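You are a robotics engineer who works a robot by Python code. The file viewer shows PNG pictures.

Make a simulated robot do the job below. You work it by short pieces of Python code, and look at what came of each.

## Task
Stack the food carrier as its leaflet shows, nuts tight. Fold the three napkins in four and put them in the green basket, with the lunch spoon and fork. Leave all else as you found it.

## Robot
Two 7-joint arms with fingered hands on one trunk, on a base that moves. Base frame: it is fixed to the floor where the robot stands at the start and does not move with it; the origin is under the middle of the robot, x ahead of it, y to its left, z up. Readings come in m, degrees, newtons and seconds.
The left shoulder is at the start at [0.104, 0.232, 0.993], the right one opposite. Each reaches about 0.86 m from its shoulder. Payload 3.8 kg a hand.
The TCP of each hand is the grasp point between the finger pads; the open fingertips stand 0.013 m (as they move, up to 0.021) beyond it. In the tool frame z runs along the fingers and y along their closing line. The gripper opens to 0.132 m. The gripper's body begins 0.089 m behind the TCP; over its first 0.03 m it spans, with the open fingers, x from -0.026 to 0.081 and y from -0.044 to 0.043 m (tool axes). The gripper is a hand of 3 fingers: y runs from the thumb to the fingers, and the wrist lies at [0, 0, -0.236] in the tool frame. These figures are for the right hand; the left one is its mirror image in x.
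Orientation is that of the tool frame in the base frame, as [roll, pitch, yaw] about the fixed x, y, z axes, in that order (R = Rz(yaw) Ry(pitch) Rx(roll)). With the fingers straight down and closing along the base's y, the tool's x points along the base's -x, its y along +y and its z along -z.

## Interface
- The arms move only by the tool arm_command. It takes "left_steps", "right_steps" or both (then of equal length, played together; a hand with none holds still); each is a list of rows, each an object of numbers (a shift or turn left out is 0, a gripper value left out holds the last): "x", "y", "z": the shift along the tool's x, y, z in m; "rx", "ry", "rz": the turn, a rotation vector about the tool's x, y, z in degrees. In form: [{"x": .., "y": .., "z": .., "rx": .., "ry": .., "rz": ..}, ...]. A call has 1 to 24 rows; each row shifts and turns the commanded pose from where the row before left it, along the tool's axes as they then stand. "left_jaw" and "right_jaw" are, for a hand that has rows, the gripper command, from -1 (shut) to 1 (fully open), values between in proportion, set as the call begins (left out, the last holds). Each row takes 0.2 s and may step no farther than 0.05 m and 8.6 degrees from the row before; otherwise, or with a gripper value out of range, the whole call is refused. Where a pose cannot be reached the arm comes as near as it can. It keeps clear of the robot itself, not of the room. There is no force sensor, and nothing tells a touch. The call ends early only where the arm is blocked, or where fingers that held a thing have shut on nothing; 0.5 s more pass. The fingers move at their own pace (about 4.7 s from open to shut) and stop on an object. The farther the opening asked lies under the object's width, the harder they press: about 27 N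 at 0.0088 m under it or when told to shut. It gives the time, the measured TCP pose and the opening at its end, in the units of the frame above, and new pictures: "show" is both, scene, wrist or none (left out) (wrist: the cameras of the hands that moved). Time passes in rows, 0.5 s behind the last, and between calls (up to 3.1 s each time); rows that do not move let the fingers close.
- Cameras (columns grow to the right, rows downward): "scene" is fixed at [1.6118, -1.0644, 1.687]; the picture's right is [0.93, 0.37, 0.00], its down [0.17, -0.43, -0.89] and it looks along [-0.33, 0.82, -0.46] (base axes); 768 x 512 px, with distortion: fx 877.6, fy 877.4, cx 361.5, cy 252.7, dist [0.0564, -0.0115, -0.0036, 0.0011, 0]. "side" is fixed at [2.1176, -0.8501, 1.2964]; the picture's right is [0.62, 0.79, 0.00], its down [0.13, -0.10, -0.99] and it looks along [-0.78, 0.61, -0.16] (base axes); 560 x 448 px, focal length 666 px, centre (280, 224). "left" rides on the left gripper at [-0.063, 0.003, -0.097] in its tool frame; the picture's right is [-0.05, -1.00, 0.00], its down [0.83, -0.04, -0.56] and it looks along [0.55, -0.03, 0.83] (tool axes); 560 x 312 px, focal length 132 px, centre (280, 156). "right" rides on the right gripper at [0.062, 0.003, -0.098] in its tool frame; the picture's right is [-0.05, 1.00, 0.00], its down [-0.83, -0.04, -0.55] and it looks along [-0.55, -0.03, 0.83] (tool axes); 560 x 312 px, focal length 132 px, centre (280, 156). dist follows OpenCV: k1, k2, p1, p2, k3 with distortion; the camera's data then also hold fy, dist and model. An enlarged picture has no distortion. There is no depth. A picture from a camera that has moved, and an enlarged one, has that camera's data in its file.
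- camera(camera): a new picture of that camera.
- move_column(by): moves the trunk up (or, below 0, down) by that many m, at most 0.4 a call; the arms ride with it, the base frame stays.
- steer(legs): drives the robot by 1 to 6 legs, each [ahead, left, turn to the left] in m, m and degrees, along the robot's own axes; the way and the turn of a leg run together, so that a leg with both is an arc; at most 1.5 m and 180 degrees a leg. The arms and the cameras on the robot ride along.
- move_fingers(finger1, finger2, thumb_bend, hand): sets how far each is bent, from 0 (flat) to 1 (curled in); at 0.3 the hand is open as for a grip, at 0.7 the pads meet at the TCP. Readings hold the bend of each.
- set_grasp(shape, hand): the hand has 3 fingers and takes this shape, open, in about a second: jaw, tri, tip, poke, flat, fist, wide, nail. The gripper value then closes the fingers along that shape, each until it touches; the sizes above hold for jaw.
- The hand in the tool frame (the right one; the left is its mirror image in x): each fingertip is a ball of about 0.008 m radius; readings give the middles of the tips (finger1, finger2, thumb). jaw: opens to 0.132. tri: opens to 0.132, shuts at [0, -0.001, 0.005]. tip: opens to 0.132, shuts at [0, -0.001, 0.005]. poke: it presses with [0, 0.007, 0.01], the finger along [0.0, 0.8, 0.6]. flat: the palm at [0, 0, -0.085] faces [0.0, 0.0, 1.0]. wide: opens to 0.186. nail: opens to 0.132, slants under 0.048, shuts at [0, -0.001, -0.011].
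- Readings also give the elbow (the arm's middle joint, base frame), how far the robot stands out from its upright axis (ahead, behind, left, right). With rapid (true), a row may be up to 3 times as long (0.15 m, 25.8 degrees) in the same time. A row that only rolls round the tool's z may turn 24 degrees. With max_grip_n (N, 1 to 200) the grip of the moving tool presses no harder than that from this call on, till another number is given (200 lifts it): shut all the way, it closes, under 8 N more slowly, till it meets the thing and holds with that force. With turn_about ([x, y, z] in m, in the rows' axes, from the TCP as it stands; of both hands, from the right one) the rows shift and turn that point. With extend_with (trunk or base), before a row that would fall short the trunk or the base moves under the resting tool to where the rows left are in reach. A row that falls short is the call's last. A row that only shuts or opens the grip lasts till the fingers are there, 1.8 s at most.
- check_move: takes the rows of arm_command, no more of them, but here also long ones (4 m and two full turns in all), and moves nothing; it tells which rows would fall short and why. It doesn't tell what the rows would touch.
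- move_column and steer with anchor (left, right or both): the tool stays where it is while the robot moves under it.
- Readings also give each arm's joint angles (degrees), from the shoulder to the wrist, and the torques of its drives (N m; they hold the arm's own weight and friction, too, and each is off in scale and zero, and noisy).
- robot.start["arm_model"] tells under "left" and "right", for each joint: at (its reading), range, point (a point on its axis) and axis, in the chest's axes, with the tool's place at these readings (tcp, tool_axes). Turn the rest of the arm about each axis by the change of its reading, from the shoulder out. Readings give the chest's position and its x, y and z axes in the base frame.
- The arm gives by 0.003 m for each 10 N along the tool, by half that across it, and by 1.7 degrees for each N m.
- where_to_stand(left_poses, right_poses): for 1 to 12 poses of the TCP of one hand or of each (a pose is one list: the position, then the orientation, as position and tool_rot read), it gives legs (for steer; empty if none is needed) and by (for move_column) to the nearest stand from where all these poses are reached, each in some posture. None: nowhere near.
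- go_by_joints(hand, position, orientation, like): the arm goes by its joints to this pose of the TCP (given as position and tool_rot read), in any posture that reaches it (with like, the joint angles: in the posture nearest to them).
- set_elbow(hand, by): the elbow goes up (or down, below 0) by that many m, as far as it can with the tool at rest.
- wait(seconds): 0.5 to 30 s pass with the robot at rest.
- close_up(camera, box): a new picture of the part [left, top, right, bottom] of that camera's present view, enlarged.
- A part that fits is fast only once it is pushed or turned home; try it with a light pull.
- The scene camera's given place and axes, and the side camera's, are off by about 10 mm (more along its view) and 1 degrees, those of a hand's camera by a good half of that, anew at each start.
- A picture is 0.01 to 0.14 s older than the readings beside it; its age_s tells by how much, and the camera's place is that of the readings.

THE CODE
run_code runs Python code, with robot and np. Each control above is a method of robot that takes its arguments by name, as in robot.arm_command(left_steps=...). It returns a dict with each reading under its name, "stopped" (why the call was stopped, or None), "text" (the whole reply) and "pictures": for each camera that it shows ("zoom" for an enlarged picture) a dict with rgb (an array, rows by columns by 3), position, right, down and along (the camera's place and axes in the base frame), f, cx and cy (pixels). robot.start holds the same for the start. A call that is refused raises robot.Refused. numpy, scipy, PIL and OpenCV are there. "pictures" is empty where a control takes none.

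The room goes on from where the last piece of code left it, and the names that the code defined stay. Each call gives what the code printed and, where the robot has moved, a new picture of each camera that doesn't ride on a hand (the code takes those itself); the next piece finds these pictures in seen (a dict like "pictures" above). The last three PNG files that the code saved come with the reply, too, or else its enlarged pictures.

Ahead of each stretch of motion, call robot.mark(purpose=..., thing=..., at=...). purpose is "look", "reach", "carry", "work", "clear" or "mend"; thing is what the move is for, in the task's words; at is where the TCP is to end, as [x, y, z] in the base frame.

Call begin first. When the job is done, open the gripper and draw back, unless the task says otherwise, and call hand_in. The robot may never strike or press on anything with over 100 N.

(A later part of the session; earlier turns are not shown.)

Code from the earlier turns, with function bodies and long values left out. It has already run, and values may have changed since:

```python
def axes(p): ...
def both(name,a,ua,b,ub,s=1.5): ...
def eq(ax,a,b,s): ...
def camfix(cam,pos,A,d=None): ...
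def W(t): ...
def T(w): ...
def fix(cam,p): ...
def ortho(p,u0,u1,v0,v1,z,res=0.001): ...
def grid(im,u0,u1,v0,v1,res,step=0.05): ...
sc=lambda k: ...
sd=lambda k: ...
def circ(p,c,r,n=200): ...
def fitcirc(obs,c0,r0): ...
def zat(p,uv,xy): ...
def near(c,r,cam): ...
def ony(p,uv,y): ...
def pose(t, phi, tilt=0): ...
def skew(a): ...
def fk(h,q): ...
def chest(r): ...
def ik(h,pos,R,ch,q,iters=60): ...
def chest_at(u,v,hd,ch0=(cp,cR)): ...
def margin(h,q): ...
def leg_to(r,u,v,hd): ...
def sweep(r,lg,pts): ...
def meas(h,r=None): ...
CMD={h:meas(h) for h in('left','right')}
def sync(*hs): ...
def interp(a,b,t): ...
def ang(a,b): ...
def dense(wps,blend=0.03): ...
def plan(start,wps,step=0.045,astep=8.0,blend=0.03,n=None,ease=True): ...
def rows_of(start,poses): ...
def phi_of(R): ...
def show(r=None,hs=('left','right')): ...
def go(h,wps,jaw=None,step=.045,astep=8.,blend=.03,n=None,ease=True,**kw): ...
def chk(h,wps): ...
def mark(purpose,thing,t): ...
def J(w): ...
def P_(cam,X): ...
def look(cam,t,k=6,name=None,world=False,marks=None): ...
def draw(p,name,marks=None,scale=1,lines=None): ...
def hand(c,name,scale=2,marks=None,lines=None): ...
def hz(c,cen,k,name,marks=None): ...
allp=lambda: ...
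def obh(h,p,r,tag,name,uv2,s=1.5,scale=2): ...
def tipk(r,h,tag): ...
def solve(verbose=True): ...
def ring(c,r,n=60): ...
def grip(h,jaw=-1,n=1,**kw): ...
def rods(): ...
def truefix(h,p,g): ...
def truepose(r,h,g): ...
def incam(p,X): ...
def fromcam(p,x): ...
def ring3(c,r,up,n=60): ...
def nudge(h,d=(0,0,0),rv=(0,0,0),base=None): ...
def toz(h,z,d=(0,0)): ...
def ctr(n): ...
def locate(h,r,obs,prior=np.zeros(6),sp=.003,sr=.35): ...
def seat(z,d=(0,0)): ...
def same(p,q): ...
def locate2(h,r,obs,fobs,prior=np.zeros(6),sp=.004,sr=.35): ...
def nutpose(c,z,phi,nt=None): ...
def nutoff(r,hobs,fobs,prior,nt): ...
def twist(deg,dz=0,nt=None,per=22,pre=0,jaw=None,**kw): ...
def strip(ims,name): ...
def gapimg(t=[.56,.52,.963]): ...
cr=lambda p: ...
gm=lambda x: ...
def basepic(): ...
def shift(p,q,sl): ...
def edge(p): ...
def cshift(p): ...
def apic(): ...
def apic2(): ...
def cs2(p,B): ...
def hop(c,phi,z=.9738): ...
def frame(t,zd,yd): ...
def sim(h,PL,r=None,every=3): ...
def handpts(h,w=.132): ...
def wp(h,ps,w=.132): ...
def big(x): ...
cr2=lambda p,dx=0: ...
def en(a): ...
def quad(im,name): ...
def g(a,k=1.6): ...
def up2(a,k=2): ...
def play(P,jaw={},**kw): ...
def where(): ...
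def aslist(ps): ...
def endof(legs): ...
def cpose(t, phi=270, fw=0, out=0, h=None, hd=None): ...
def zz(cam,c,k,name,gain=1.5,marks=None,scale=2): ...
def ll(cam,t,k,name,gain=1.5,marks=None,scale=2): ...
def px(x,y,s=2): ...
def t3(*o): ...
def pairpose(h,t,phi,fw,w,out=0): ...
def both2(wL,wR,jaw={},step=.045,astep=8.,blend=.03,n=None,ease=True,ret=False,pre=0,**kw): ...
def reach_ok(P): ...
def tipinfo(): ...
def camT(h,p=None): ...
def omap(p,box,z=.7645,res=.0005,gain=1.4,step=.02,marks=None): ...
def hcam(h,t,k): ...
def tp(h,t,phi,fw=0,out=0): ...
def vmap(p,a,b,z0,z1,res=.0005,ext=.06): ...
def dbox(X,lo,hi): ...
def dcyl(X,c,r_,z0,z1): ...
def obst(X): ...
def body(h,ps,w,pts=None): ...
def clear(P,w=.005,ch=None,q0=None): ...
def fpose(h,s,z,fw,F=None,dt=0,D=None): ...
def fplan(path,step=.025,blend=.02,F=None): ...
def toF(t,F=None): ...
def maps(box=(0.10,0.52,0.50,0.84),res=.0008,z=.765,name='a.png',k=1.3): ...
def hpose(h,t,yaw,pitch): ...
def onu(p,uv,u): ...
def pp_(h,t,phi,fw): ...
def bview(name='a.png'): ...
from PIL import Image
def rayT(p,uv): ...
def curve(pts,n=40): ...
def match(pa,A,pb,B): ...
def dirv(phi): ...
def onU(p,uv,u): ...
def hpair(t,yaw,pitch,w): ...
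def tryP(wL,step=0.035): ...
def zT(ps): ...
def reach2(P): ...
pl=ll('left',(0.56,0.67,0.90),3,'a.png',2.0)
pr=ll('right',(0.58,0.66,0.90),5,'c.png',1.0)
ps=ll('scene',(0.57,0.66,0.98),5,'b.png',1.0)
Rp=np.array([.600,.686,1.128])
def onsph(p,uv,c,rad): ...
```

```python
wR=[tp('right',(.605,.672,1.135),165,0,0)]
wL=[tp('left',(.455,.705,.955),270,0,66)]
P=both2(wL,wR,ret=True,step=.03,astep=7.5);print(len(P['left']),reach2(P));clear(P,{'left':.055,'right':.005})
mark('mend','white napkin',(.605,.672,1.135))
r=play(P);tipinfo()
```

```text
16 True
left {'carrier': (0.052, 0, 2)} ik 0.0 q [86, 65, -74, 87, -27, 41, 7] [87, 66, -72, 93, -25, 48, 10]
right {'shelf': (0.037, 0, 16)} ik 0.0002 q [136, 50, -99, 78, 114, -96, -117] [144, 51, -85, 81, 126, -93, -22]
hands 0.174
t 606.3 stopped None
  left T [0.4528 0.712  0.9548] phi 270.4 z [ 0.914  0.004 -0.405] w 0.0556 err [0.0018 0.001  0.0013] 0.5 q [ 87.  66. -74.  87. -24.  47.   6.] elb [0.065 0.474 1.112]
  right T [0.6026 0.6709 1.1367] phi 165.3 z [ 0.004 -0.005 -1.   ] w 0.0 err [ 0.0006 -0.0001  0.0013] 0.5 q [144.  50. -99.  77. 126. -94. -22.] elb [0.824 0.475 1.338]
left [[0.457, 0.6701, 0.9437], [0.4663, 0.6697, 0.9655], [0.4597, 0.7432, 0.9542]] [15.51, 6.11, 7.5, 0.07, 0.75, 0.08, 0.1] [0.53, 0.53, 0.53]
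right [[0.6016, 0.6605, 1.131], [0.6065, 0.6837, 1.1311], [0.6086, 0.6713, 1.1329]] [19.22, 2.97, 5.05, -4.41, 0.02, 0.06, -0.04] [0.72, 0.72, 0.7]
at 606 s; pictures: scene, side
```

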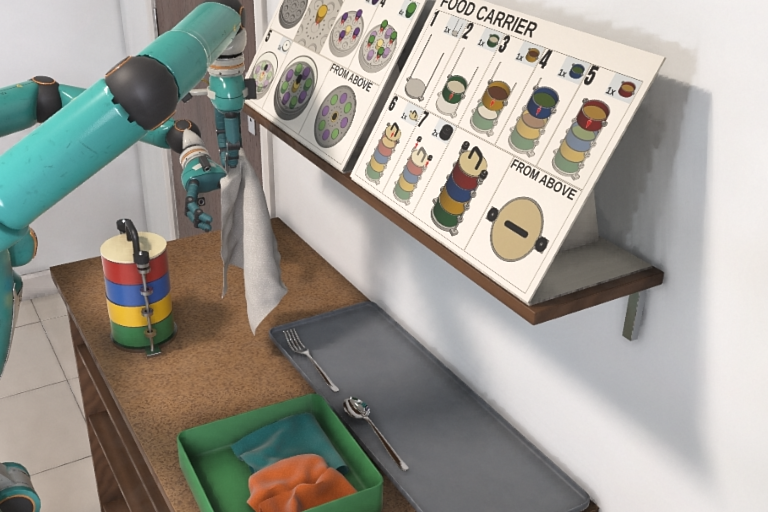

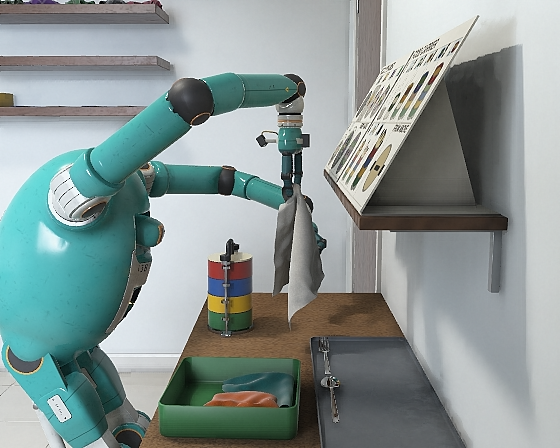

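```python
ps=ll('scene',(0.58,0.68,0.95),3.2,'b.png',1.1);pd=ll('side',(0.58,0.68,0.95),3.2,'c.png',1.1)
pl=ll('left',(0.58,0.69,0.95),1.8,'l.png',1.8);pr=ll('right',(0.58,0.68,0.93),2.5,'r.png',1.1)
Image.fromarray(np.concatenate([np.array(Image.open('l.png')),np.array(Image.open('r.png'))],0)).save('a.png')
Image.open('b.png').save('b.png');Image.open('c.png').save('c.png')
```

```text
at 608 s; pictures: a.png, b.png, c.png
```

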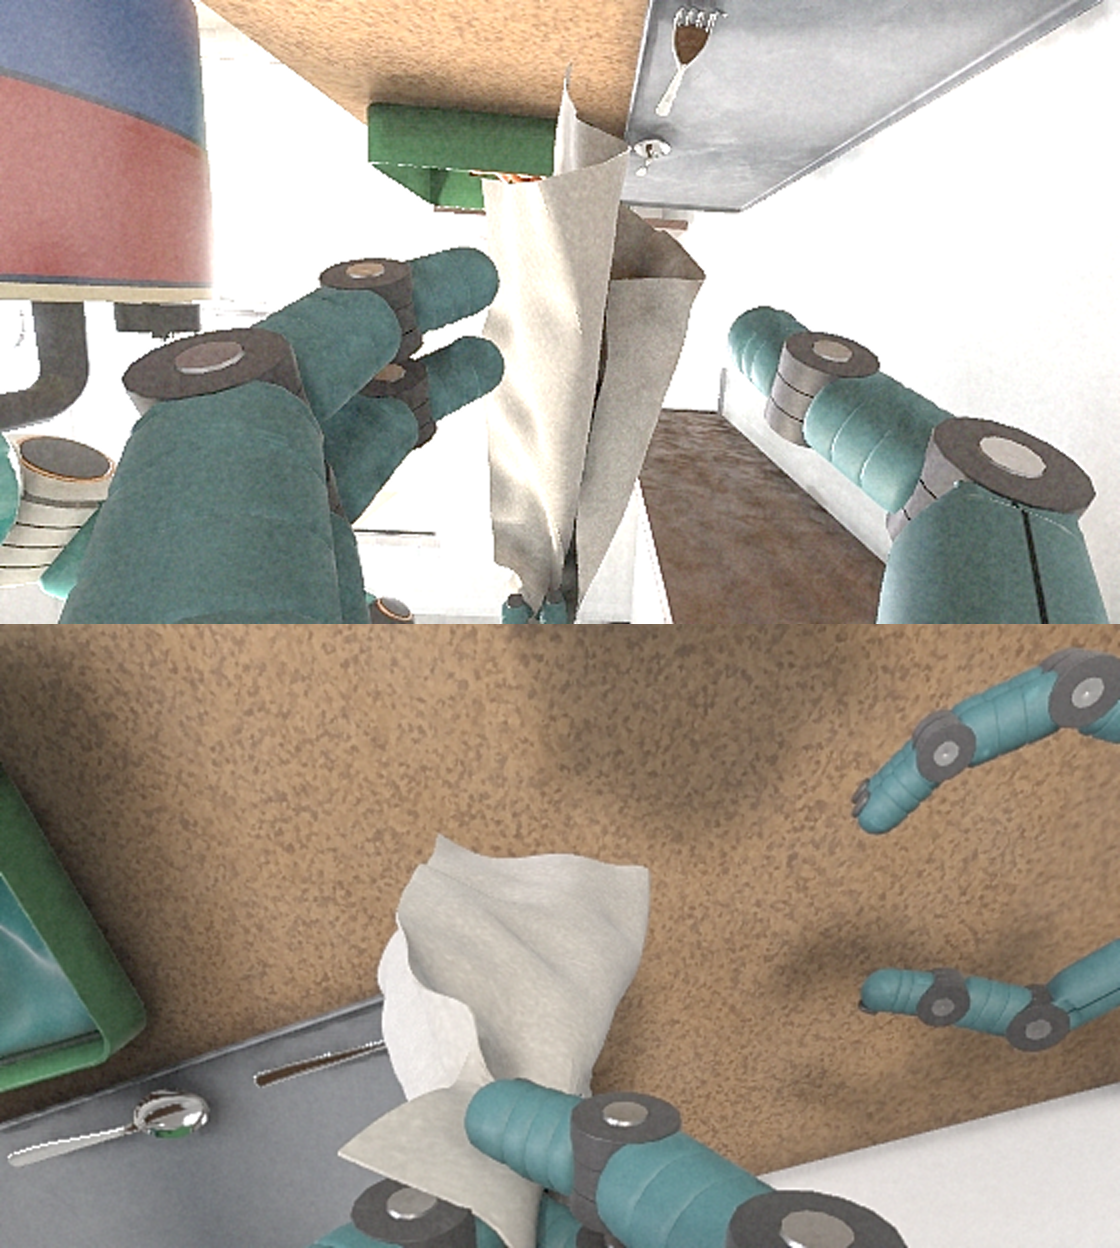

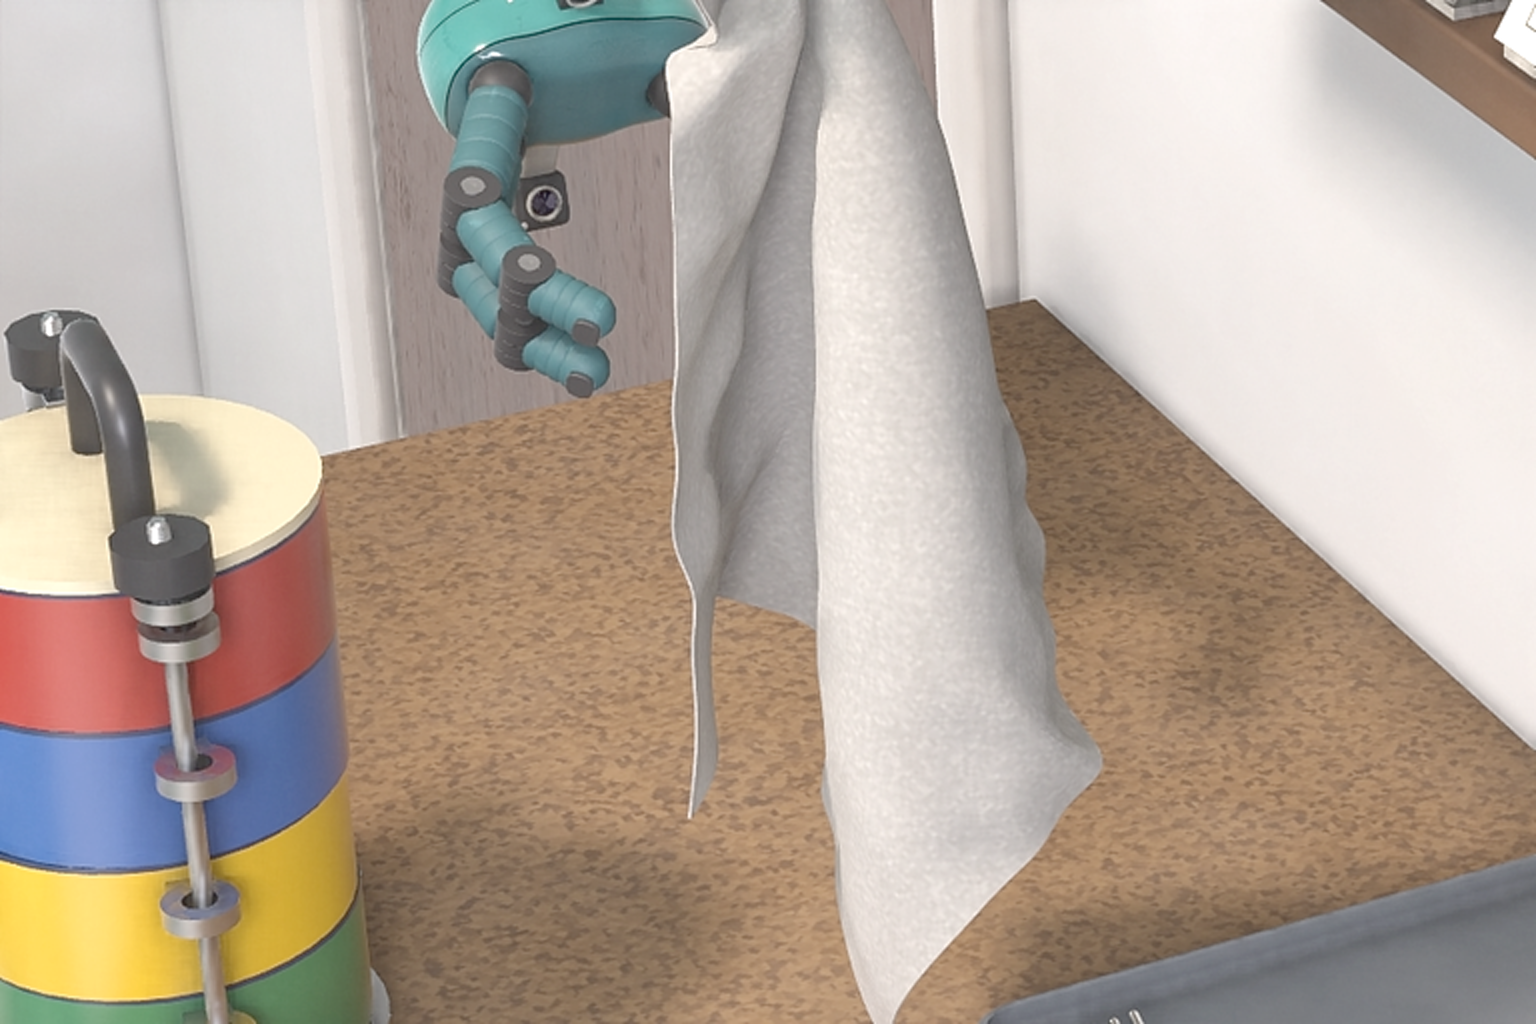

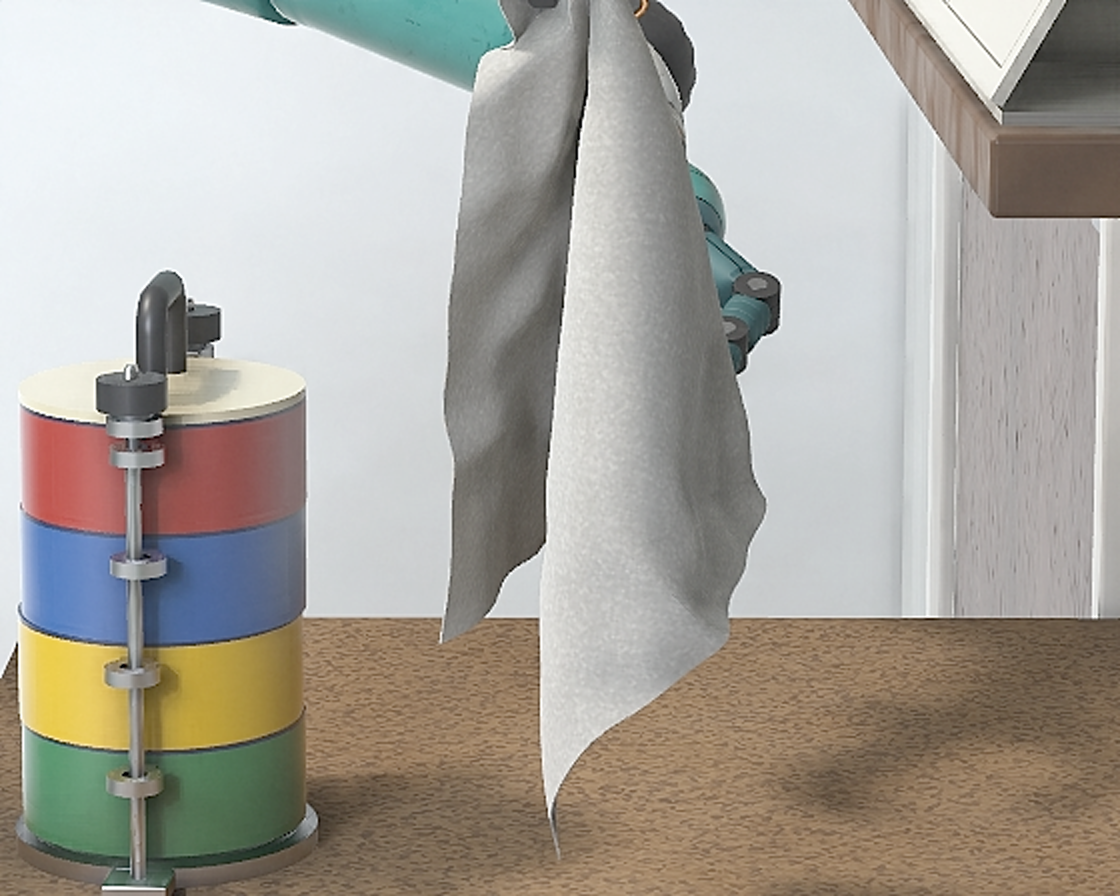

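```python
pl=ll('left',(0.59,0.725,0.93),4.5,'a.png',1.6);ps=ll('scene',(0.60,0.72,0.92),5,'b.png',1.1);pd=ll('side',(0.60,0.72,0.92),5,'c.png',1.1)
for uv in [(560,300)]: print(rayT(pl,px(*uv)))
```

```text
(array([0.3381, 0.7071, 0.9399]), array([ 0.9964,  0.0698, -0.049 ]))
at 608 s; pictures: a.png, b.png, c.png
```

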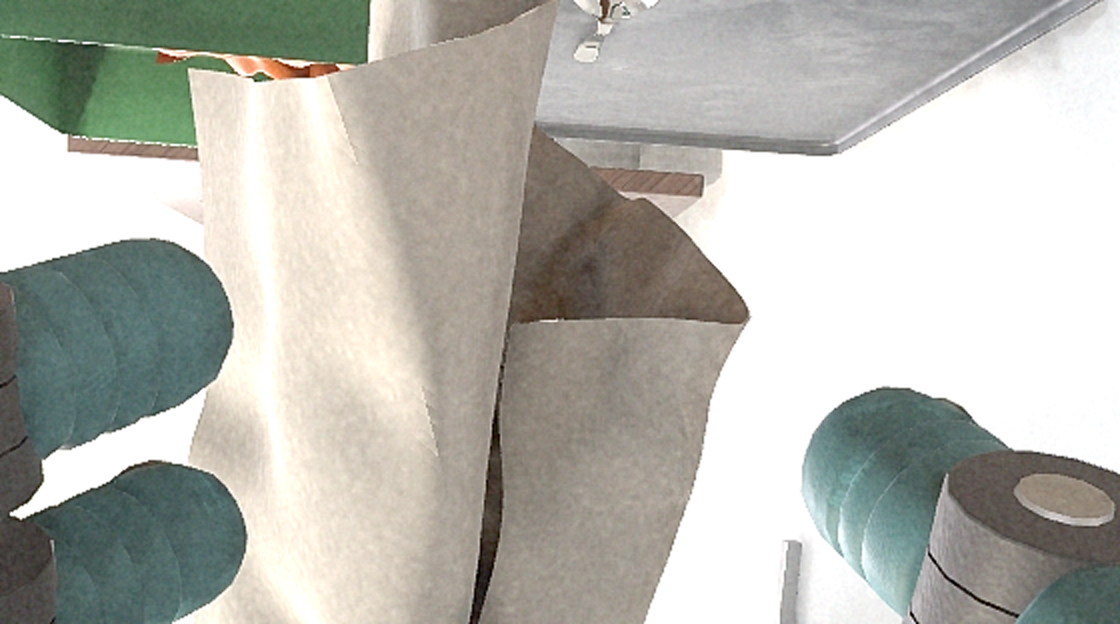

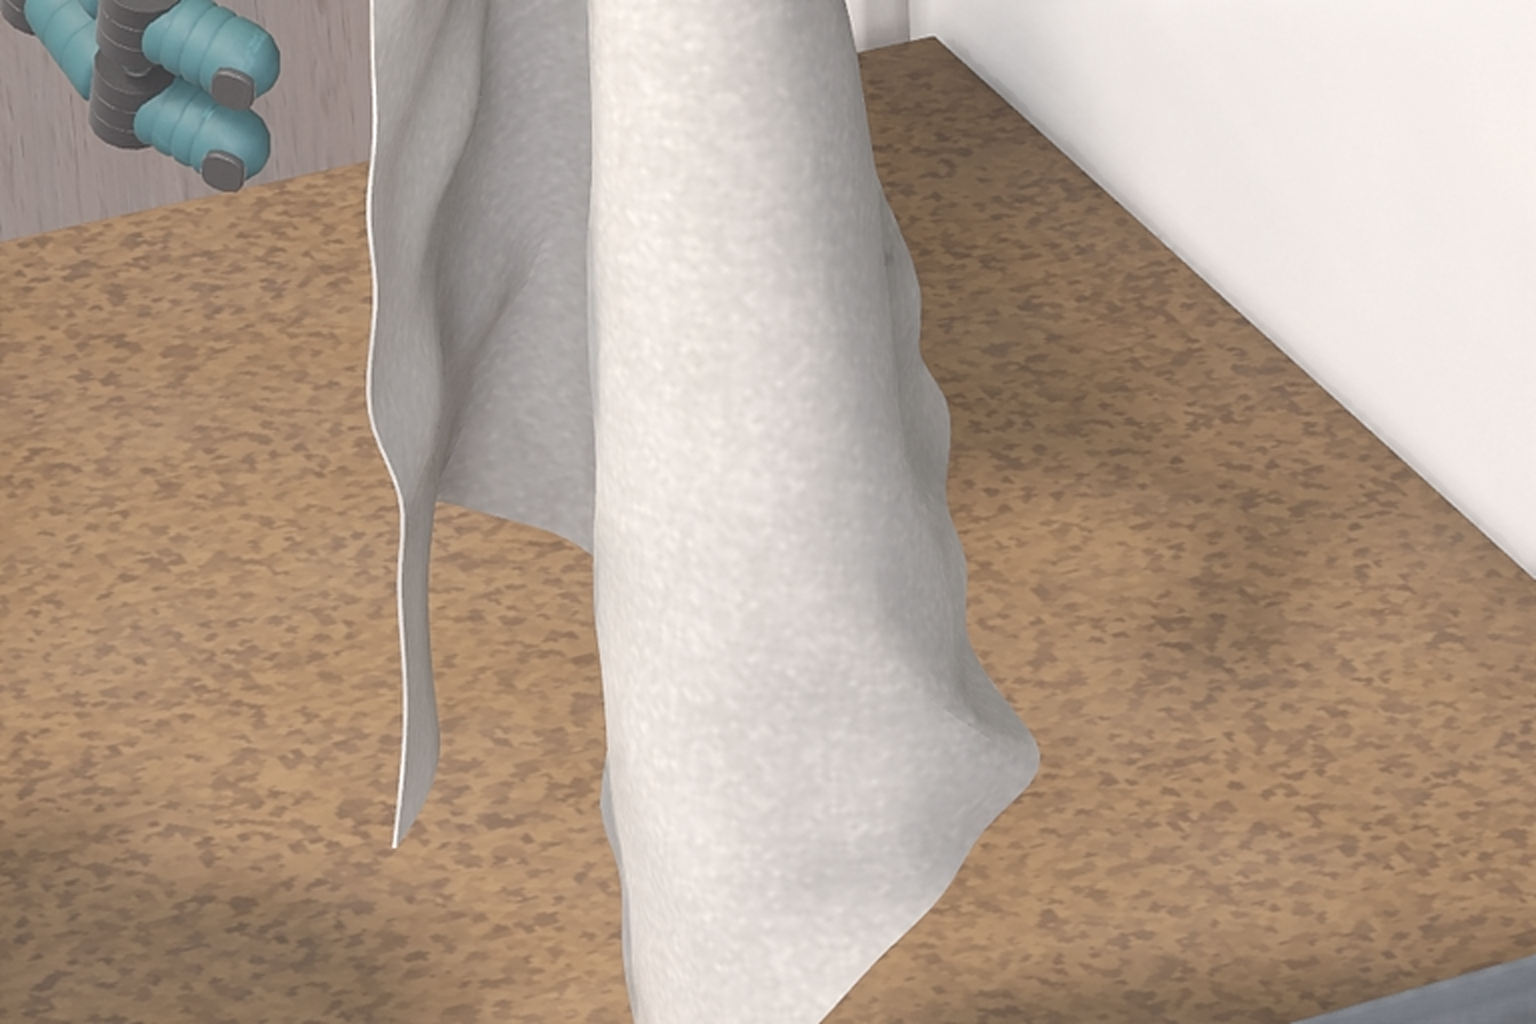

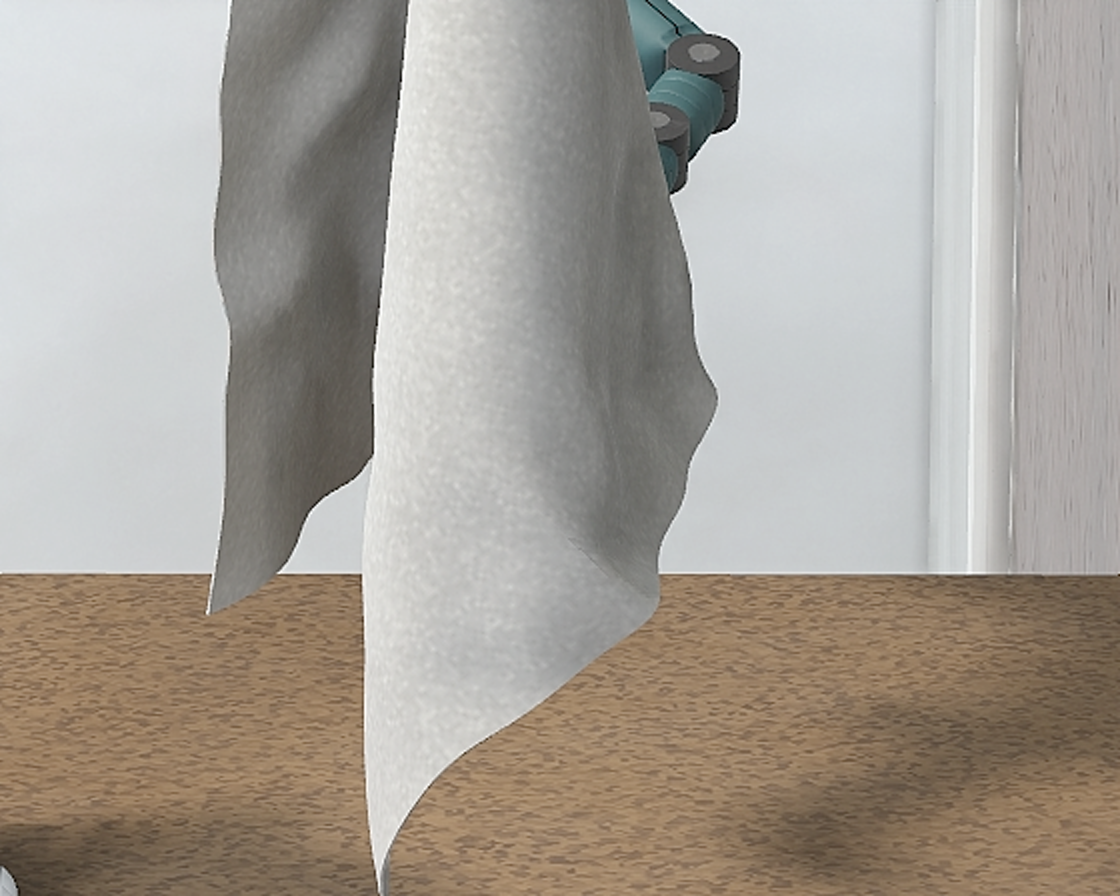

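```python
Rp=np.array([.606,.672,1.128])
N=t3((pl,px(748,316)),(pd,px(717,398)));print(np.linalg.norm(N-Rp))
M_=t3((pl,px(555,3)),(pr,px(648,244)));print(np.linalg.norm(M_-Rp))
t3((pl,px(188,69)),(pd,px(208,614)),(ps,px(394,847)))
t3((pl,px(642,198)),(pd,px(657,603)),(ps,px(1038,762)))
o,d=rayT(pl,px(510,324))
for u in(.55,.56,.57,.58,.59,.6): X=o+d*(u-o[0])/d[0];print(X.round(4),np.linalg.norm(X-Rp).round(4),np.linalg.norm(X-N).round(4))
o,d=rayT(pl,px(510,324));print(o,d)
```

```text
[0.5765 0.7601 0.9283] [0.0014, 0.0014]
0.22026067595524362
[0.5307 0.6956 0.8826] [0.0219, 0.0219]
0.2578078327572995
[0.6193 0.6376 0.8819] [0.0037, 0.0032, 0.0007]
[0.6629 0.7449 0.896 ] [0.005, 0.0045, 0.0033]
[0.55   0.7134 0.9341] 0.2061 0.054
[0.56   0.7137 0.9338] 0.2039 0.0495
[0.57   0.714  0.9335] 0.2022 0.0468
[0.58   0.7143 0.9332] 0.201 0.0462
[0.59   0.7146 0.9329] 0.2003 0.0476
[0.6    0.7149 0.9327] 0.2001 0.0511
[0.3381 0.7071 0.9399] [ 0.9992  0.0299 -0.0277]
at 608 s; pictures: none, as the robot has not moved
```

```python
for dz in(.04,):
  for yaw,pit in[(0,-25),(0,-35),(10,-35),(0,-45),(15,-45)]:
    wL=[hpose('left',(.50,.738,.94+dz),yaw,pit+10),hpose('left',(.575,.738,.975+dz),yaw,pit)]
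    wR=[tp('right',(.605,.672,1.135+dz),165,0,0)]
    P=both2(wL,wR,ret=True,step=.04,astep=8);print(yaw,pit,len(P['left']),reach2(P));clear(P,{'left':.055,'right':.005})
```

```text
0 -25 15 True
left {'carrier': (0.077, 0, 2)} ik 0.0 q [60, 23, -72, 60, -25, 40, -102] [85, 66, -29, 90, -23, 64, 2]
right {'shelf': (0.059, 14, 21)} ik 0.0 q [144, 49, -99, 72, 126, -98, -24] [146, 50, -98, 78, 128, -93, -22]
hands 0.116
0 -35 16 True
left {'carrier': (0.064, 15, 29)} ik 0.0 q [56, 16, -72, 52, -24, 38, -108] [85, 66, -24, 91, -20, 71, 2]
right {'shelf': (0.059, 15, 21)} ik 0.0 q [144, 49, -99, 72, 126, -98, -24] [146, 50, -98, 78, 128, -93, -22]
hands 0.12
10 -35 16 True
left {'carrier': (0.052, 15, 28)} ik 0.0 q [51, 14, -72, 64, -28, 31, -110] [85, 67, -19, 95, -24, 58, 3]
right {'shelf': (0.059, 15, 21)} ik 0.0 q [144, 49, -99, 72, 126, -98, -24] [146, 50, -98, 78, 128, -93, -22]
hands 0.119
0 -45 16 True
left {'carrier': (0.033, 15, 29)} ik 0.0001 q [53, 9, -71, 40, -24, 36, -113] [85, 66, -20, 92, -17, 80, 2]
right {'shelf': (0.059, 15, 21)} ik 0.0 q [144, 49, -99, 72, 126, -98, -24] [146, 50, -98, 78, 128, -93, -22]
hands 0.124
15 -45 16 True
left {'carrier': (0.013, 15, 28)} ik 0.0001 q [45, 5, -72, 59, -29, 26, -119] [85, 67, -11, 98, -23, 64, 3]
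right {'shelf': (0.059, 15, 21)} ik 0.0 q [144, 49, -99, 72, 126, -98, -24] [146, 50, -98, 78, 128, -93, -22]
hands 0.122
at 608 s; pictures: scene, side
```

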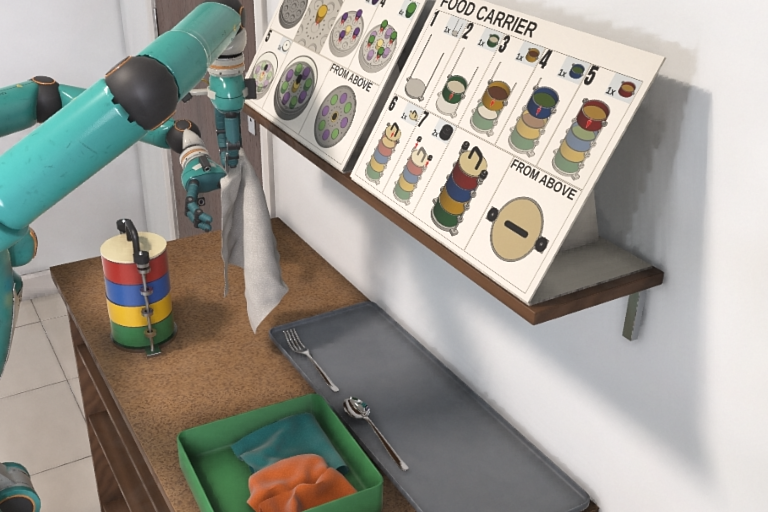

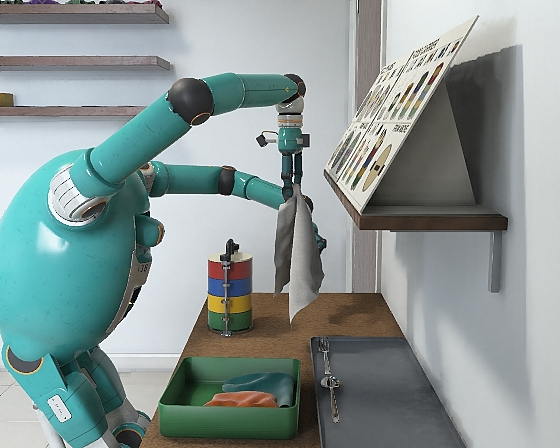

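```python
wL=[hpose('left',(.505,.74,.97),0,-22)]
wR=[tp('right',(.605,.672,1.175),165,0,0)]
P=both2(wL,wR,ret=True,step=.04,astep=8.2);print(len(P['left']),reach2(P));clear(P,{'left':.055,'right':.005})
mark('reach','white napkin',(.575,.738,1.01))
r=play(P);tipinfo()
```

```text
14 True
left {'carrier': (0.077, 1, 2)} ik 0.0 q [57, 28, -72, 56, -24, 39, -102] [85, 66, -28, 90, -22, 72, 2]
right {'shelf': (0.059, 13, 21)} ik 0.0 q [144, 49, -99, 72, 126, -98, -24] [146, 50, -98, 78, 128, -93, -22]
hands 0.182
t 611.3 stopped None
  left T [0.502  0.747  0.9693] phi 0.6 z [0.925 0.006 0.379] w 0.0556 err [0.001  0.001  0.0008] 0.5 q [  61.   28.  -26.   56.  -26.   72. -102.] elb [0.194 0.463 0.919]
  right T [0.603  0.6717 1.1764] phi 165.0 z [ 0.002 -0.004 -1.   ] w 0.0 err [0.001  0.0007 0.001 ] 0.3 q [147.  48. -99.  71. 128. -99. -25.] elb [0.813 0.469 1.351]
left [[0.5243, 0.7529, 0.9397], [0.5244, 0.7292, 0.939], [0.4953, 0.7414, 1.0066]] [17.21, 4.33, 4.98, 4.22, 0.96, 0.4, 0.05] [0.53, 0.53, 0.53]
right [[0.6019, 0.6614, 1.1707], [0.6069, 0.6845, 1.1709], [0.609, 0.6721, 1.1726]] [19.09, 2.24, 5.25, -4.21, 0.01, 0.08, 0.0] [0.72, 0.72, 0.7]
at 611 s; pictures: scene, side
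```

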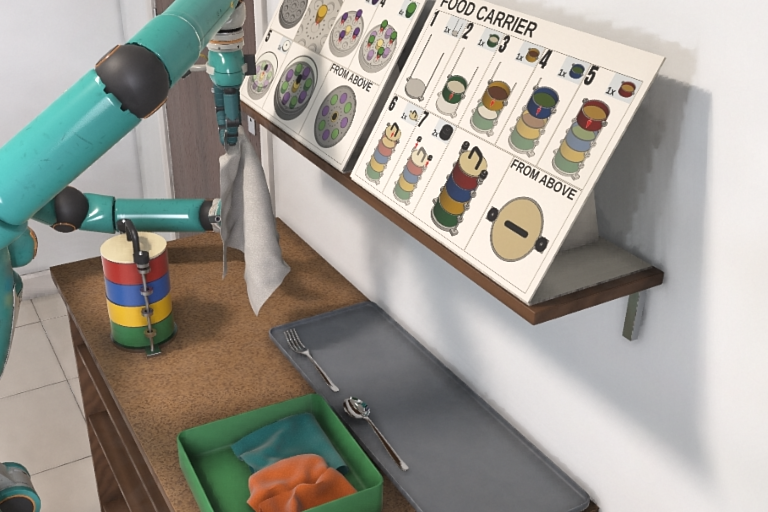

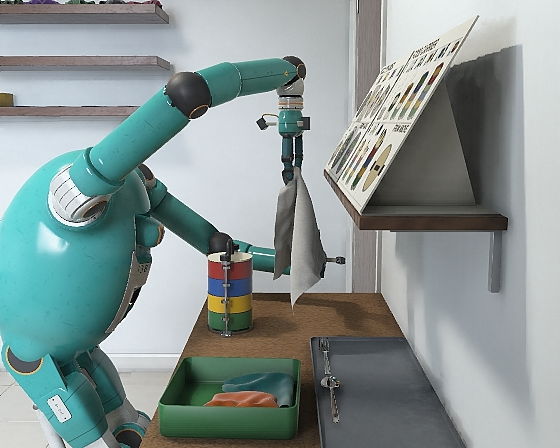

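```python
plA=pl
pl=ll('left',(0.58,0.725,0.98),2.5,'a.png',1.5);ps=ll('scene',(0.58,0.72,0.97),4,'b.png',1.1);pd=ll('side',(0.60,0.72,0.97),4,'c.png',1.1)
```

```text
at 611 s; pictures: a.png, b.png, c.png
```

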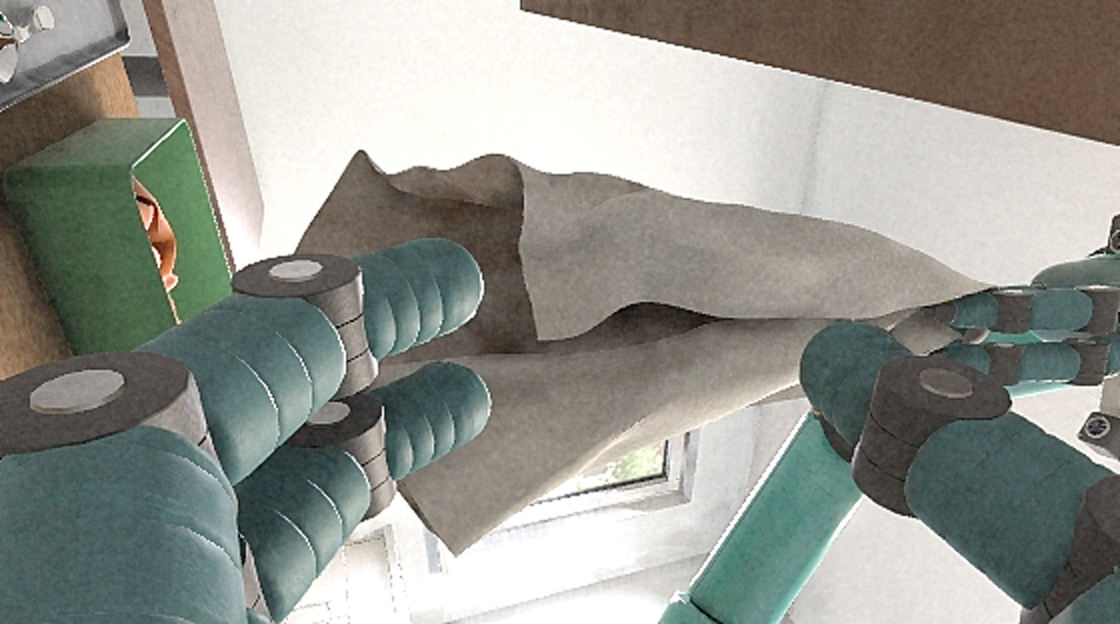

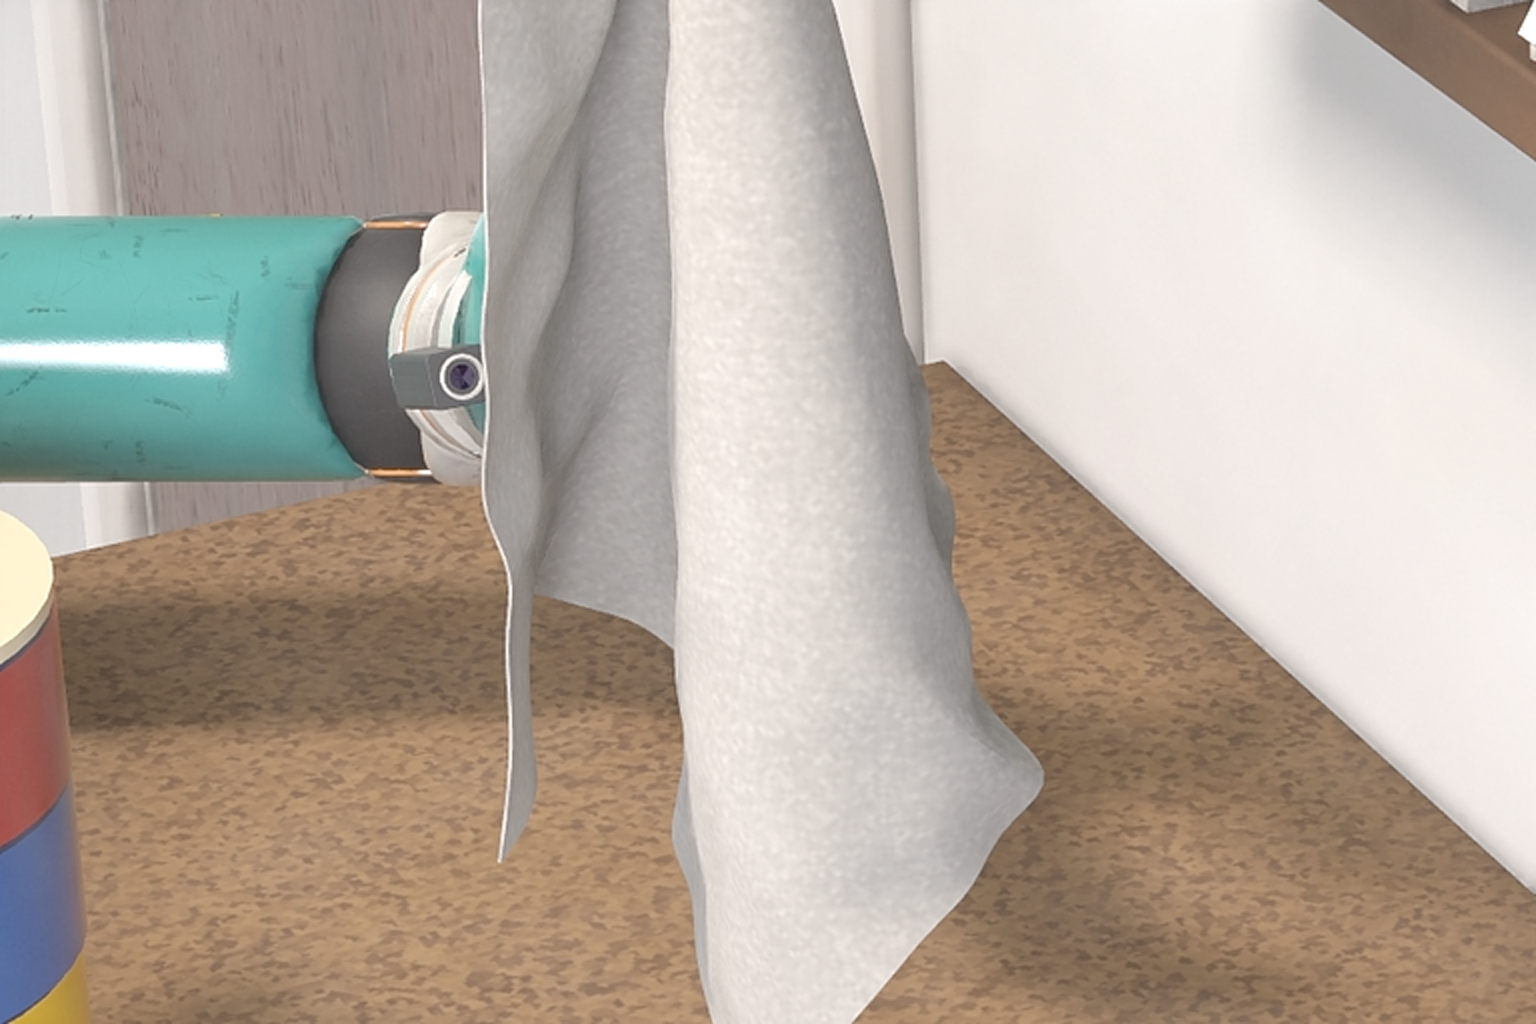

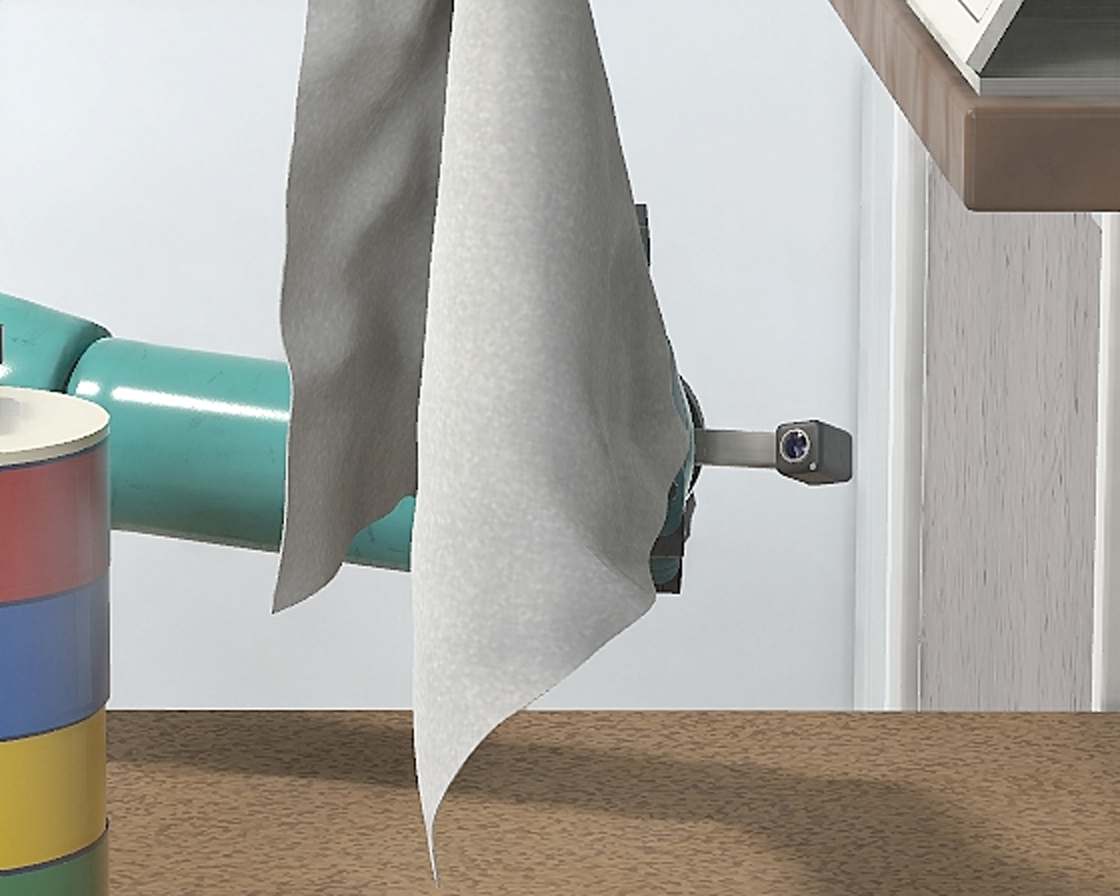

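```python
pA=dict(plA);pA['position']=np.array(plA['position'])+np.array([0,0,.0397])+ (W((.0004,.0008,0))-W((0,0,0)))
t3((pA,px(510,324)),(pl,px(538,341)))
print('lower edge');match(pA,[(560,320),(620,318),(680,320),(730,323),(748,316)],pl,[(538,341),(530,300),(518,245),(523,205),(523,175),(512,158),(495,153),(460,165),(420,167),(385,175),(362,150)])
print('front edge');match(pl,[(570,338),(600,323),(640,303),(700,312)],pA,[(510,324),(503,380),(500,430),(504,480),(497,550),(483,620)])
print('M');match(pA,[(555,3),(535,130),(510,324),(480,560)],pl,[(395,485),(457,555),(560,485),(640,425),(720,390)])
t3((pd,px(690,435)),(pl,px(497,153)))
```

```text
[0.5824 0.7154 0.9733] [0.0005, 0.0005]
lower edge
(560, 320) [([0.5784, 0.7249, 0.9717], 0.0, [533, 318]), ([0.7171, 0.7348, 0.9671], -0.0001, [438, 166])]
(620, 318) [([0.5828, 0.7373, 0.9705], 0.0, [523, 271]), ([0.6637, 0.7471, 0.9675], -0.0002, [458, 165])]
(680, 320) [([0.5829, 0.7495, 0.9702], 0.0001, [520, 227]), ([0.6275, 0.7571, 0.9685], -0.0, [478, 158])]
(730, 323) [([0.5791, 0.7589, 0.9704], 0.0001, [523, 194]), ([0.6021, 0.7638, 0.9695], -0.0, [498, 154])]
(748, 316) [([0.5736, 0.7612, 0.9691], 0.0, [523, 191]), ([0.5929, 0.7655, 0.9682], -0.0001, [500, 154])]
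front edge
(570, 338) [([0.5837, 0.7145, 0.9839], -0.0002, [503, 378])]
(600, 323) [([0.5906, 0.7147, 0.996], -0.0001, [500, 436])]
(640, 303) [([0.599, 0.7159, 1.0132], -0.0001, [500, 511])]
(700, 312) [([0.5911, 0.7137, 1.0319], -0.0003, [486, 600])]
M
(555, 3) [([0.5248, 0.7176, 0.9279], -0.0003, [395, 485])]
(535, 130) [([0.5104, 0.7151, 0.9485], 0.0, [511, 518])]
(510, 324) [([0.5273, 0.7135, 0.9744], 0.0001, [604, 452])]
(480, 560) [([0.5473, 0.711, 1.0153], 0.0004, [716, 391])]
[0.6327 0.7573 0.9783] [0.0028, 0.0028]
at 611 s; pictures: none, as the robot has not moved
```

```python
wL=[hpose('left',(.555,.738,.970),0,-30),hpose('left',(.5915,.7375,.996),0,-33)]
P={'left':plan(CMD['left'],wL,step=.022,astep=5,blend=.02)};print(len(P['left']));clear(P,.055)
if reach_ok(P): r=play(P);tipinfo()
pl=ll('left',(0.595,0.735,0.995),1.8,'a.png',1.5);ps=ll('scene',(0.58,0.72,0.97),4,'b.png',1.1)
```

```text
6
left {'carrier': (0.053, 5, 29)} ik 0.0002 q [62, 14, -26, 48, -25, 71, -109] [65, 26, -24, 55, -23, 73, -103]
t 612.9 stopped None
  left T [0.5889 0.7444 0.996 ] phi 359.8 z [0.836 0.003 0.549] w 0.0556 err [0.0014 0.0009 0.0015] 0.4 q [  66.   14.  -24.   48.  -23.   71. -109.] elb [0.275 0.472 0.915]
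left [[0.6169, 0.7501, 0.9704], [0.617, 0.7264, 0.9698], [0.5756, 0.739, 1.0306]] [16.83, 2.11, 3.41, 5.07, 0.77, 0.36, 0.12] [0.53, 0.53, 0.53]
right [[0.6017, 0.6613, 1.1706], [0.6067, 0.6844, 1.1707], [0.6087, 0.6721, 1.1725]] [18.36, 3.41, 4.94, -4.18, 0.03, 0.08, -0.01] [0.72, 0.72, 0.7]
at 613 s; pictures: scene, side, a.png, b.png
```

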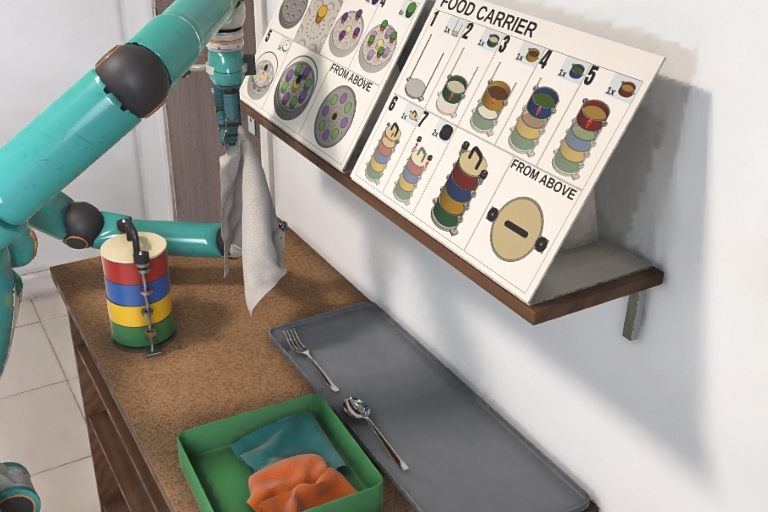

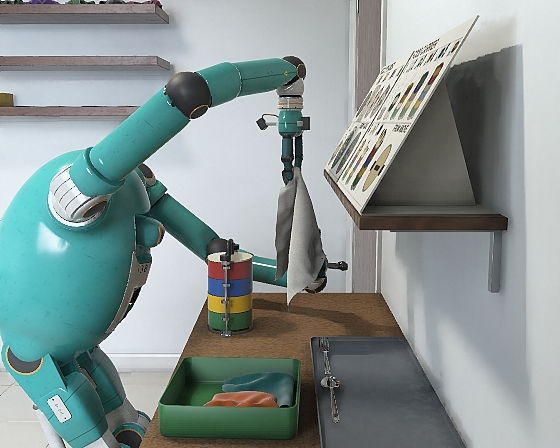

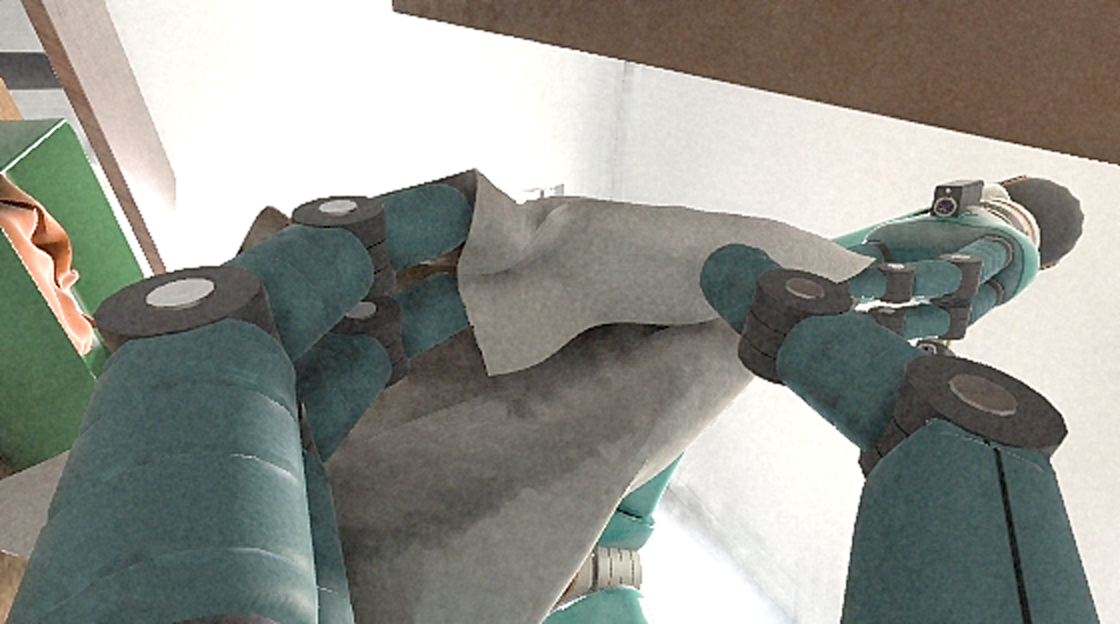

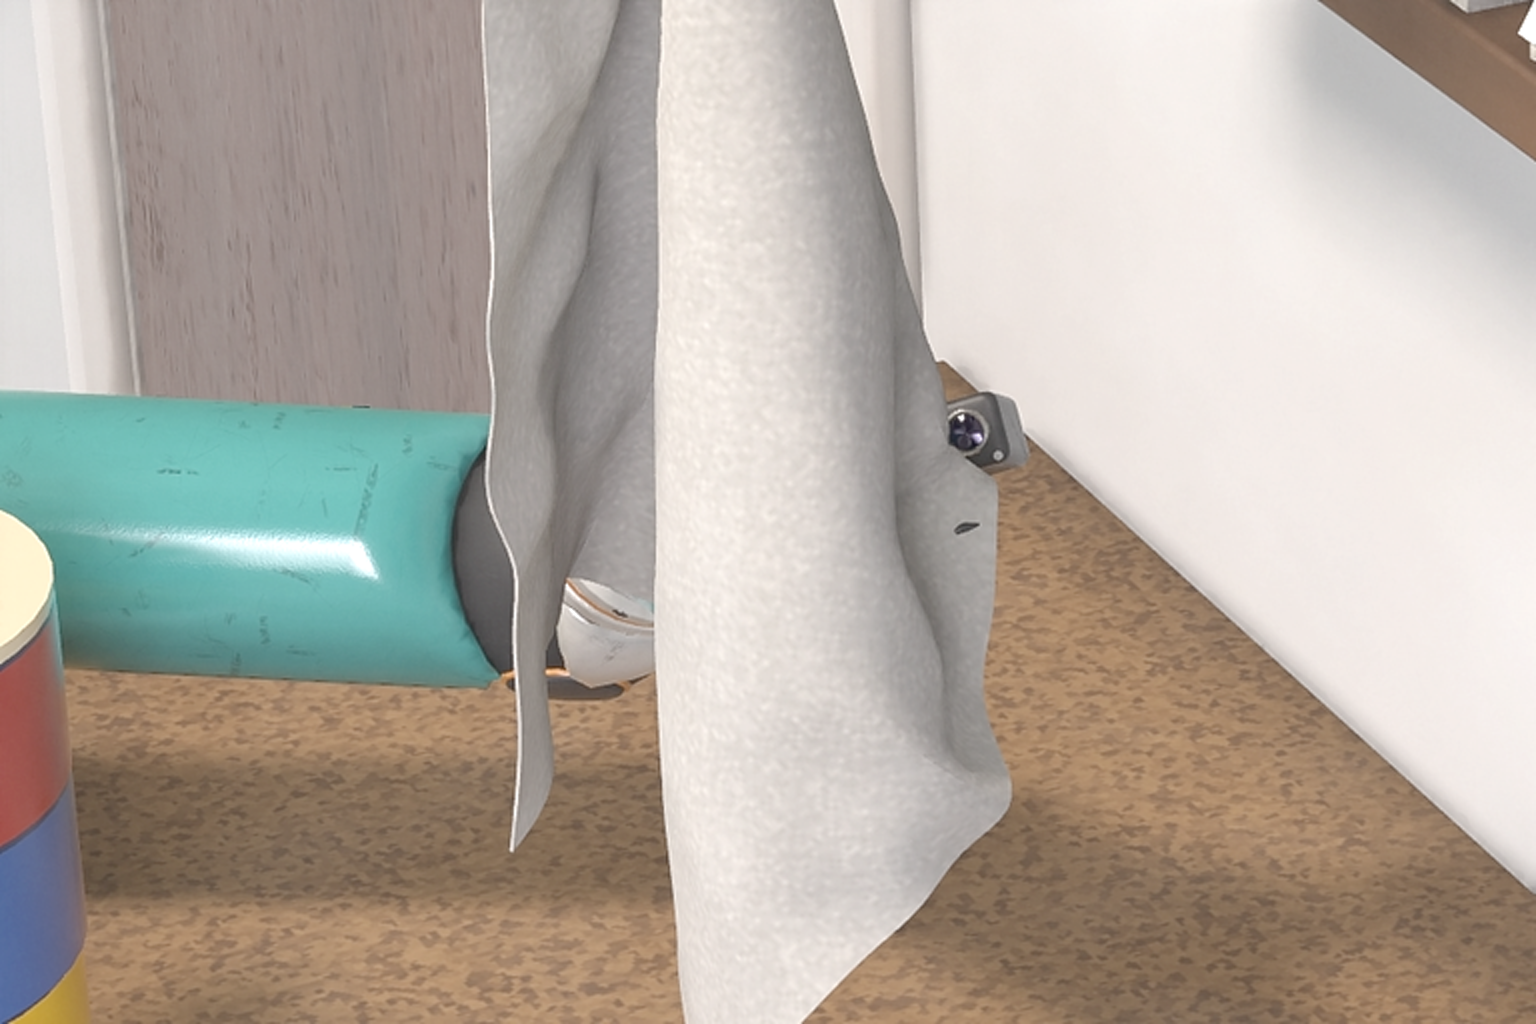

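```python
pl=ll('left',(0.605,0.735,0.985),3.5,'a.png',1.7);pd=ll('side',(0.60,0.72,0.99),5,'c.png',1.1)
Rp=np.array([.606,.673,1.168])
plB=pl
for nm,X in [('C',(.5824,.7154,.9733)),('e',(.583,.7373,.9705))]: print(nm,np.linalg.norm(np.array(X)-Rp))
```

```text
C 0.2006559493262035
e 0.20897306046474018
at 614 s; pictures: a.png, c.png
```

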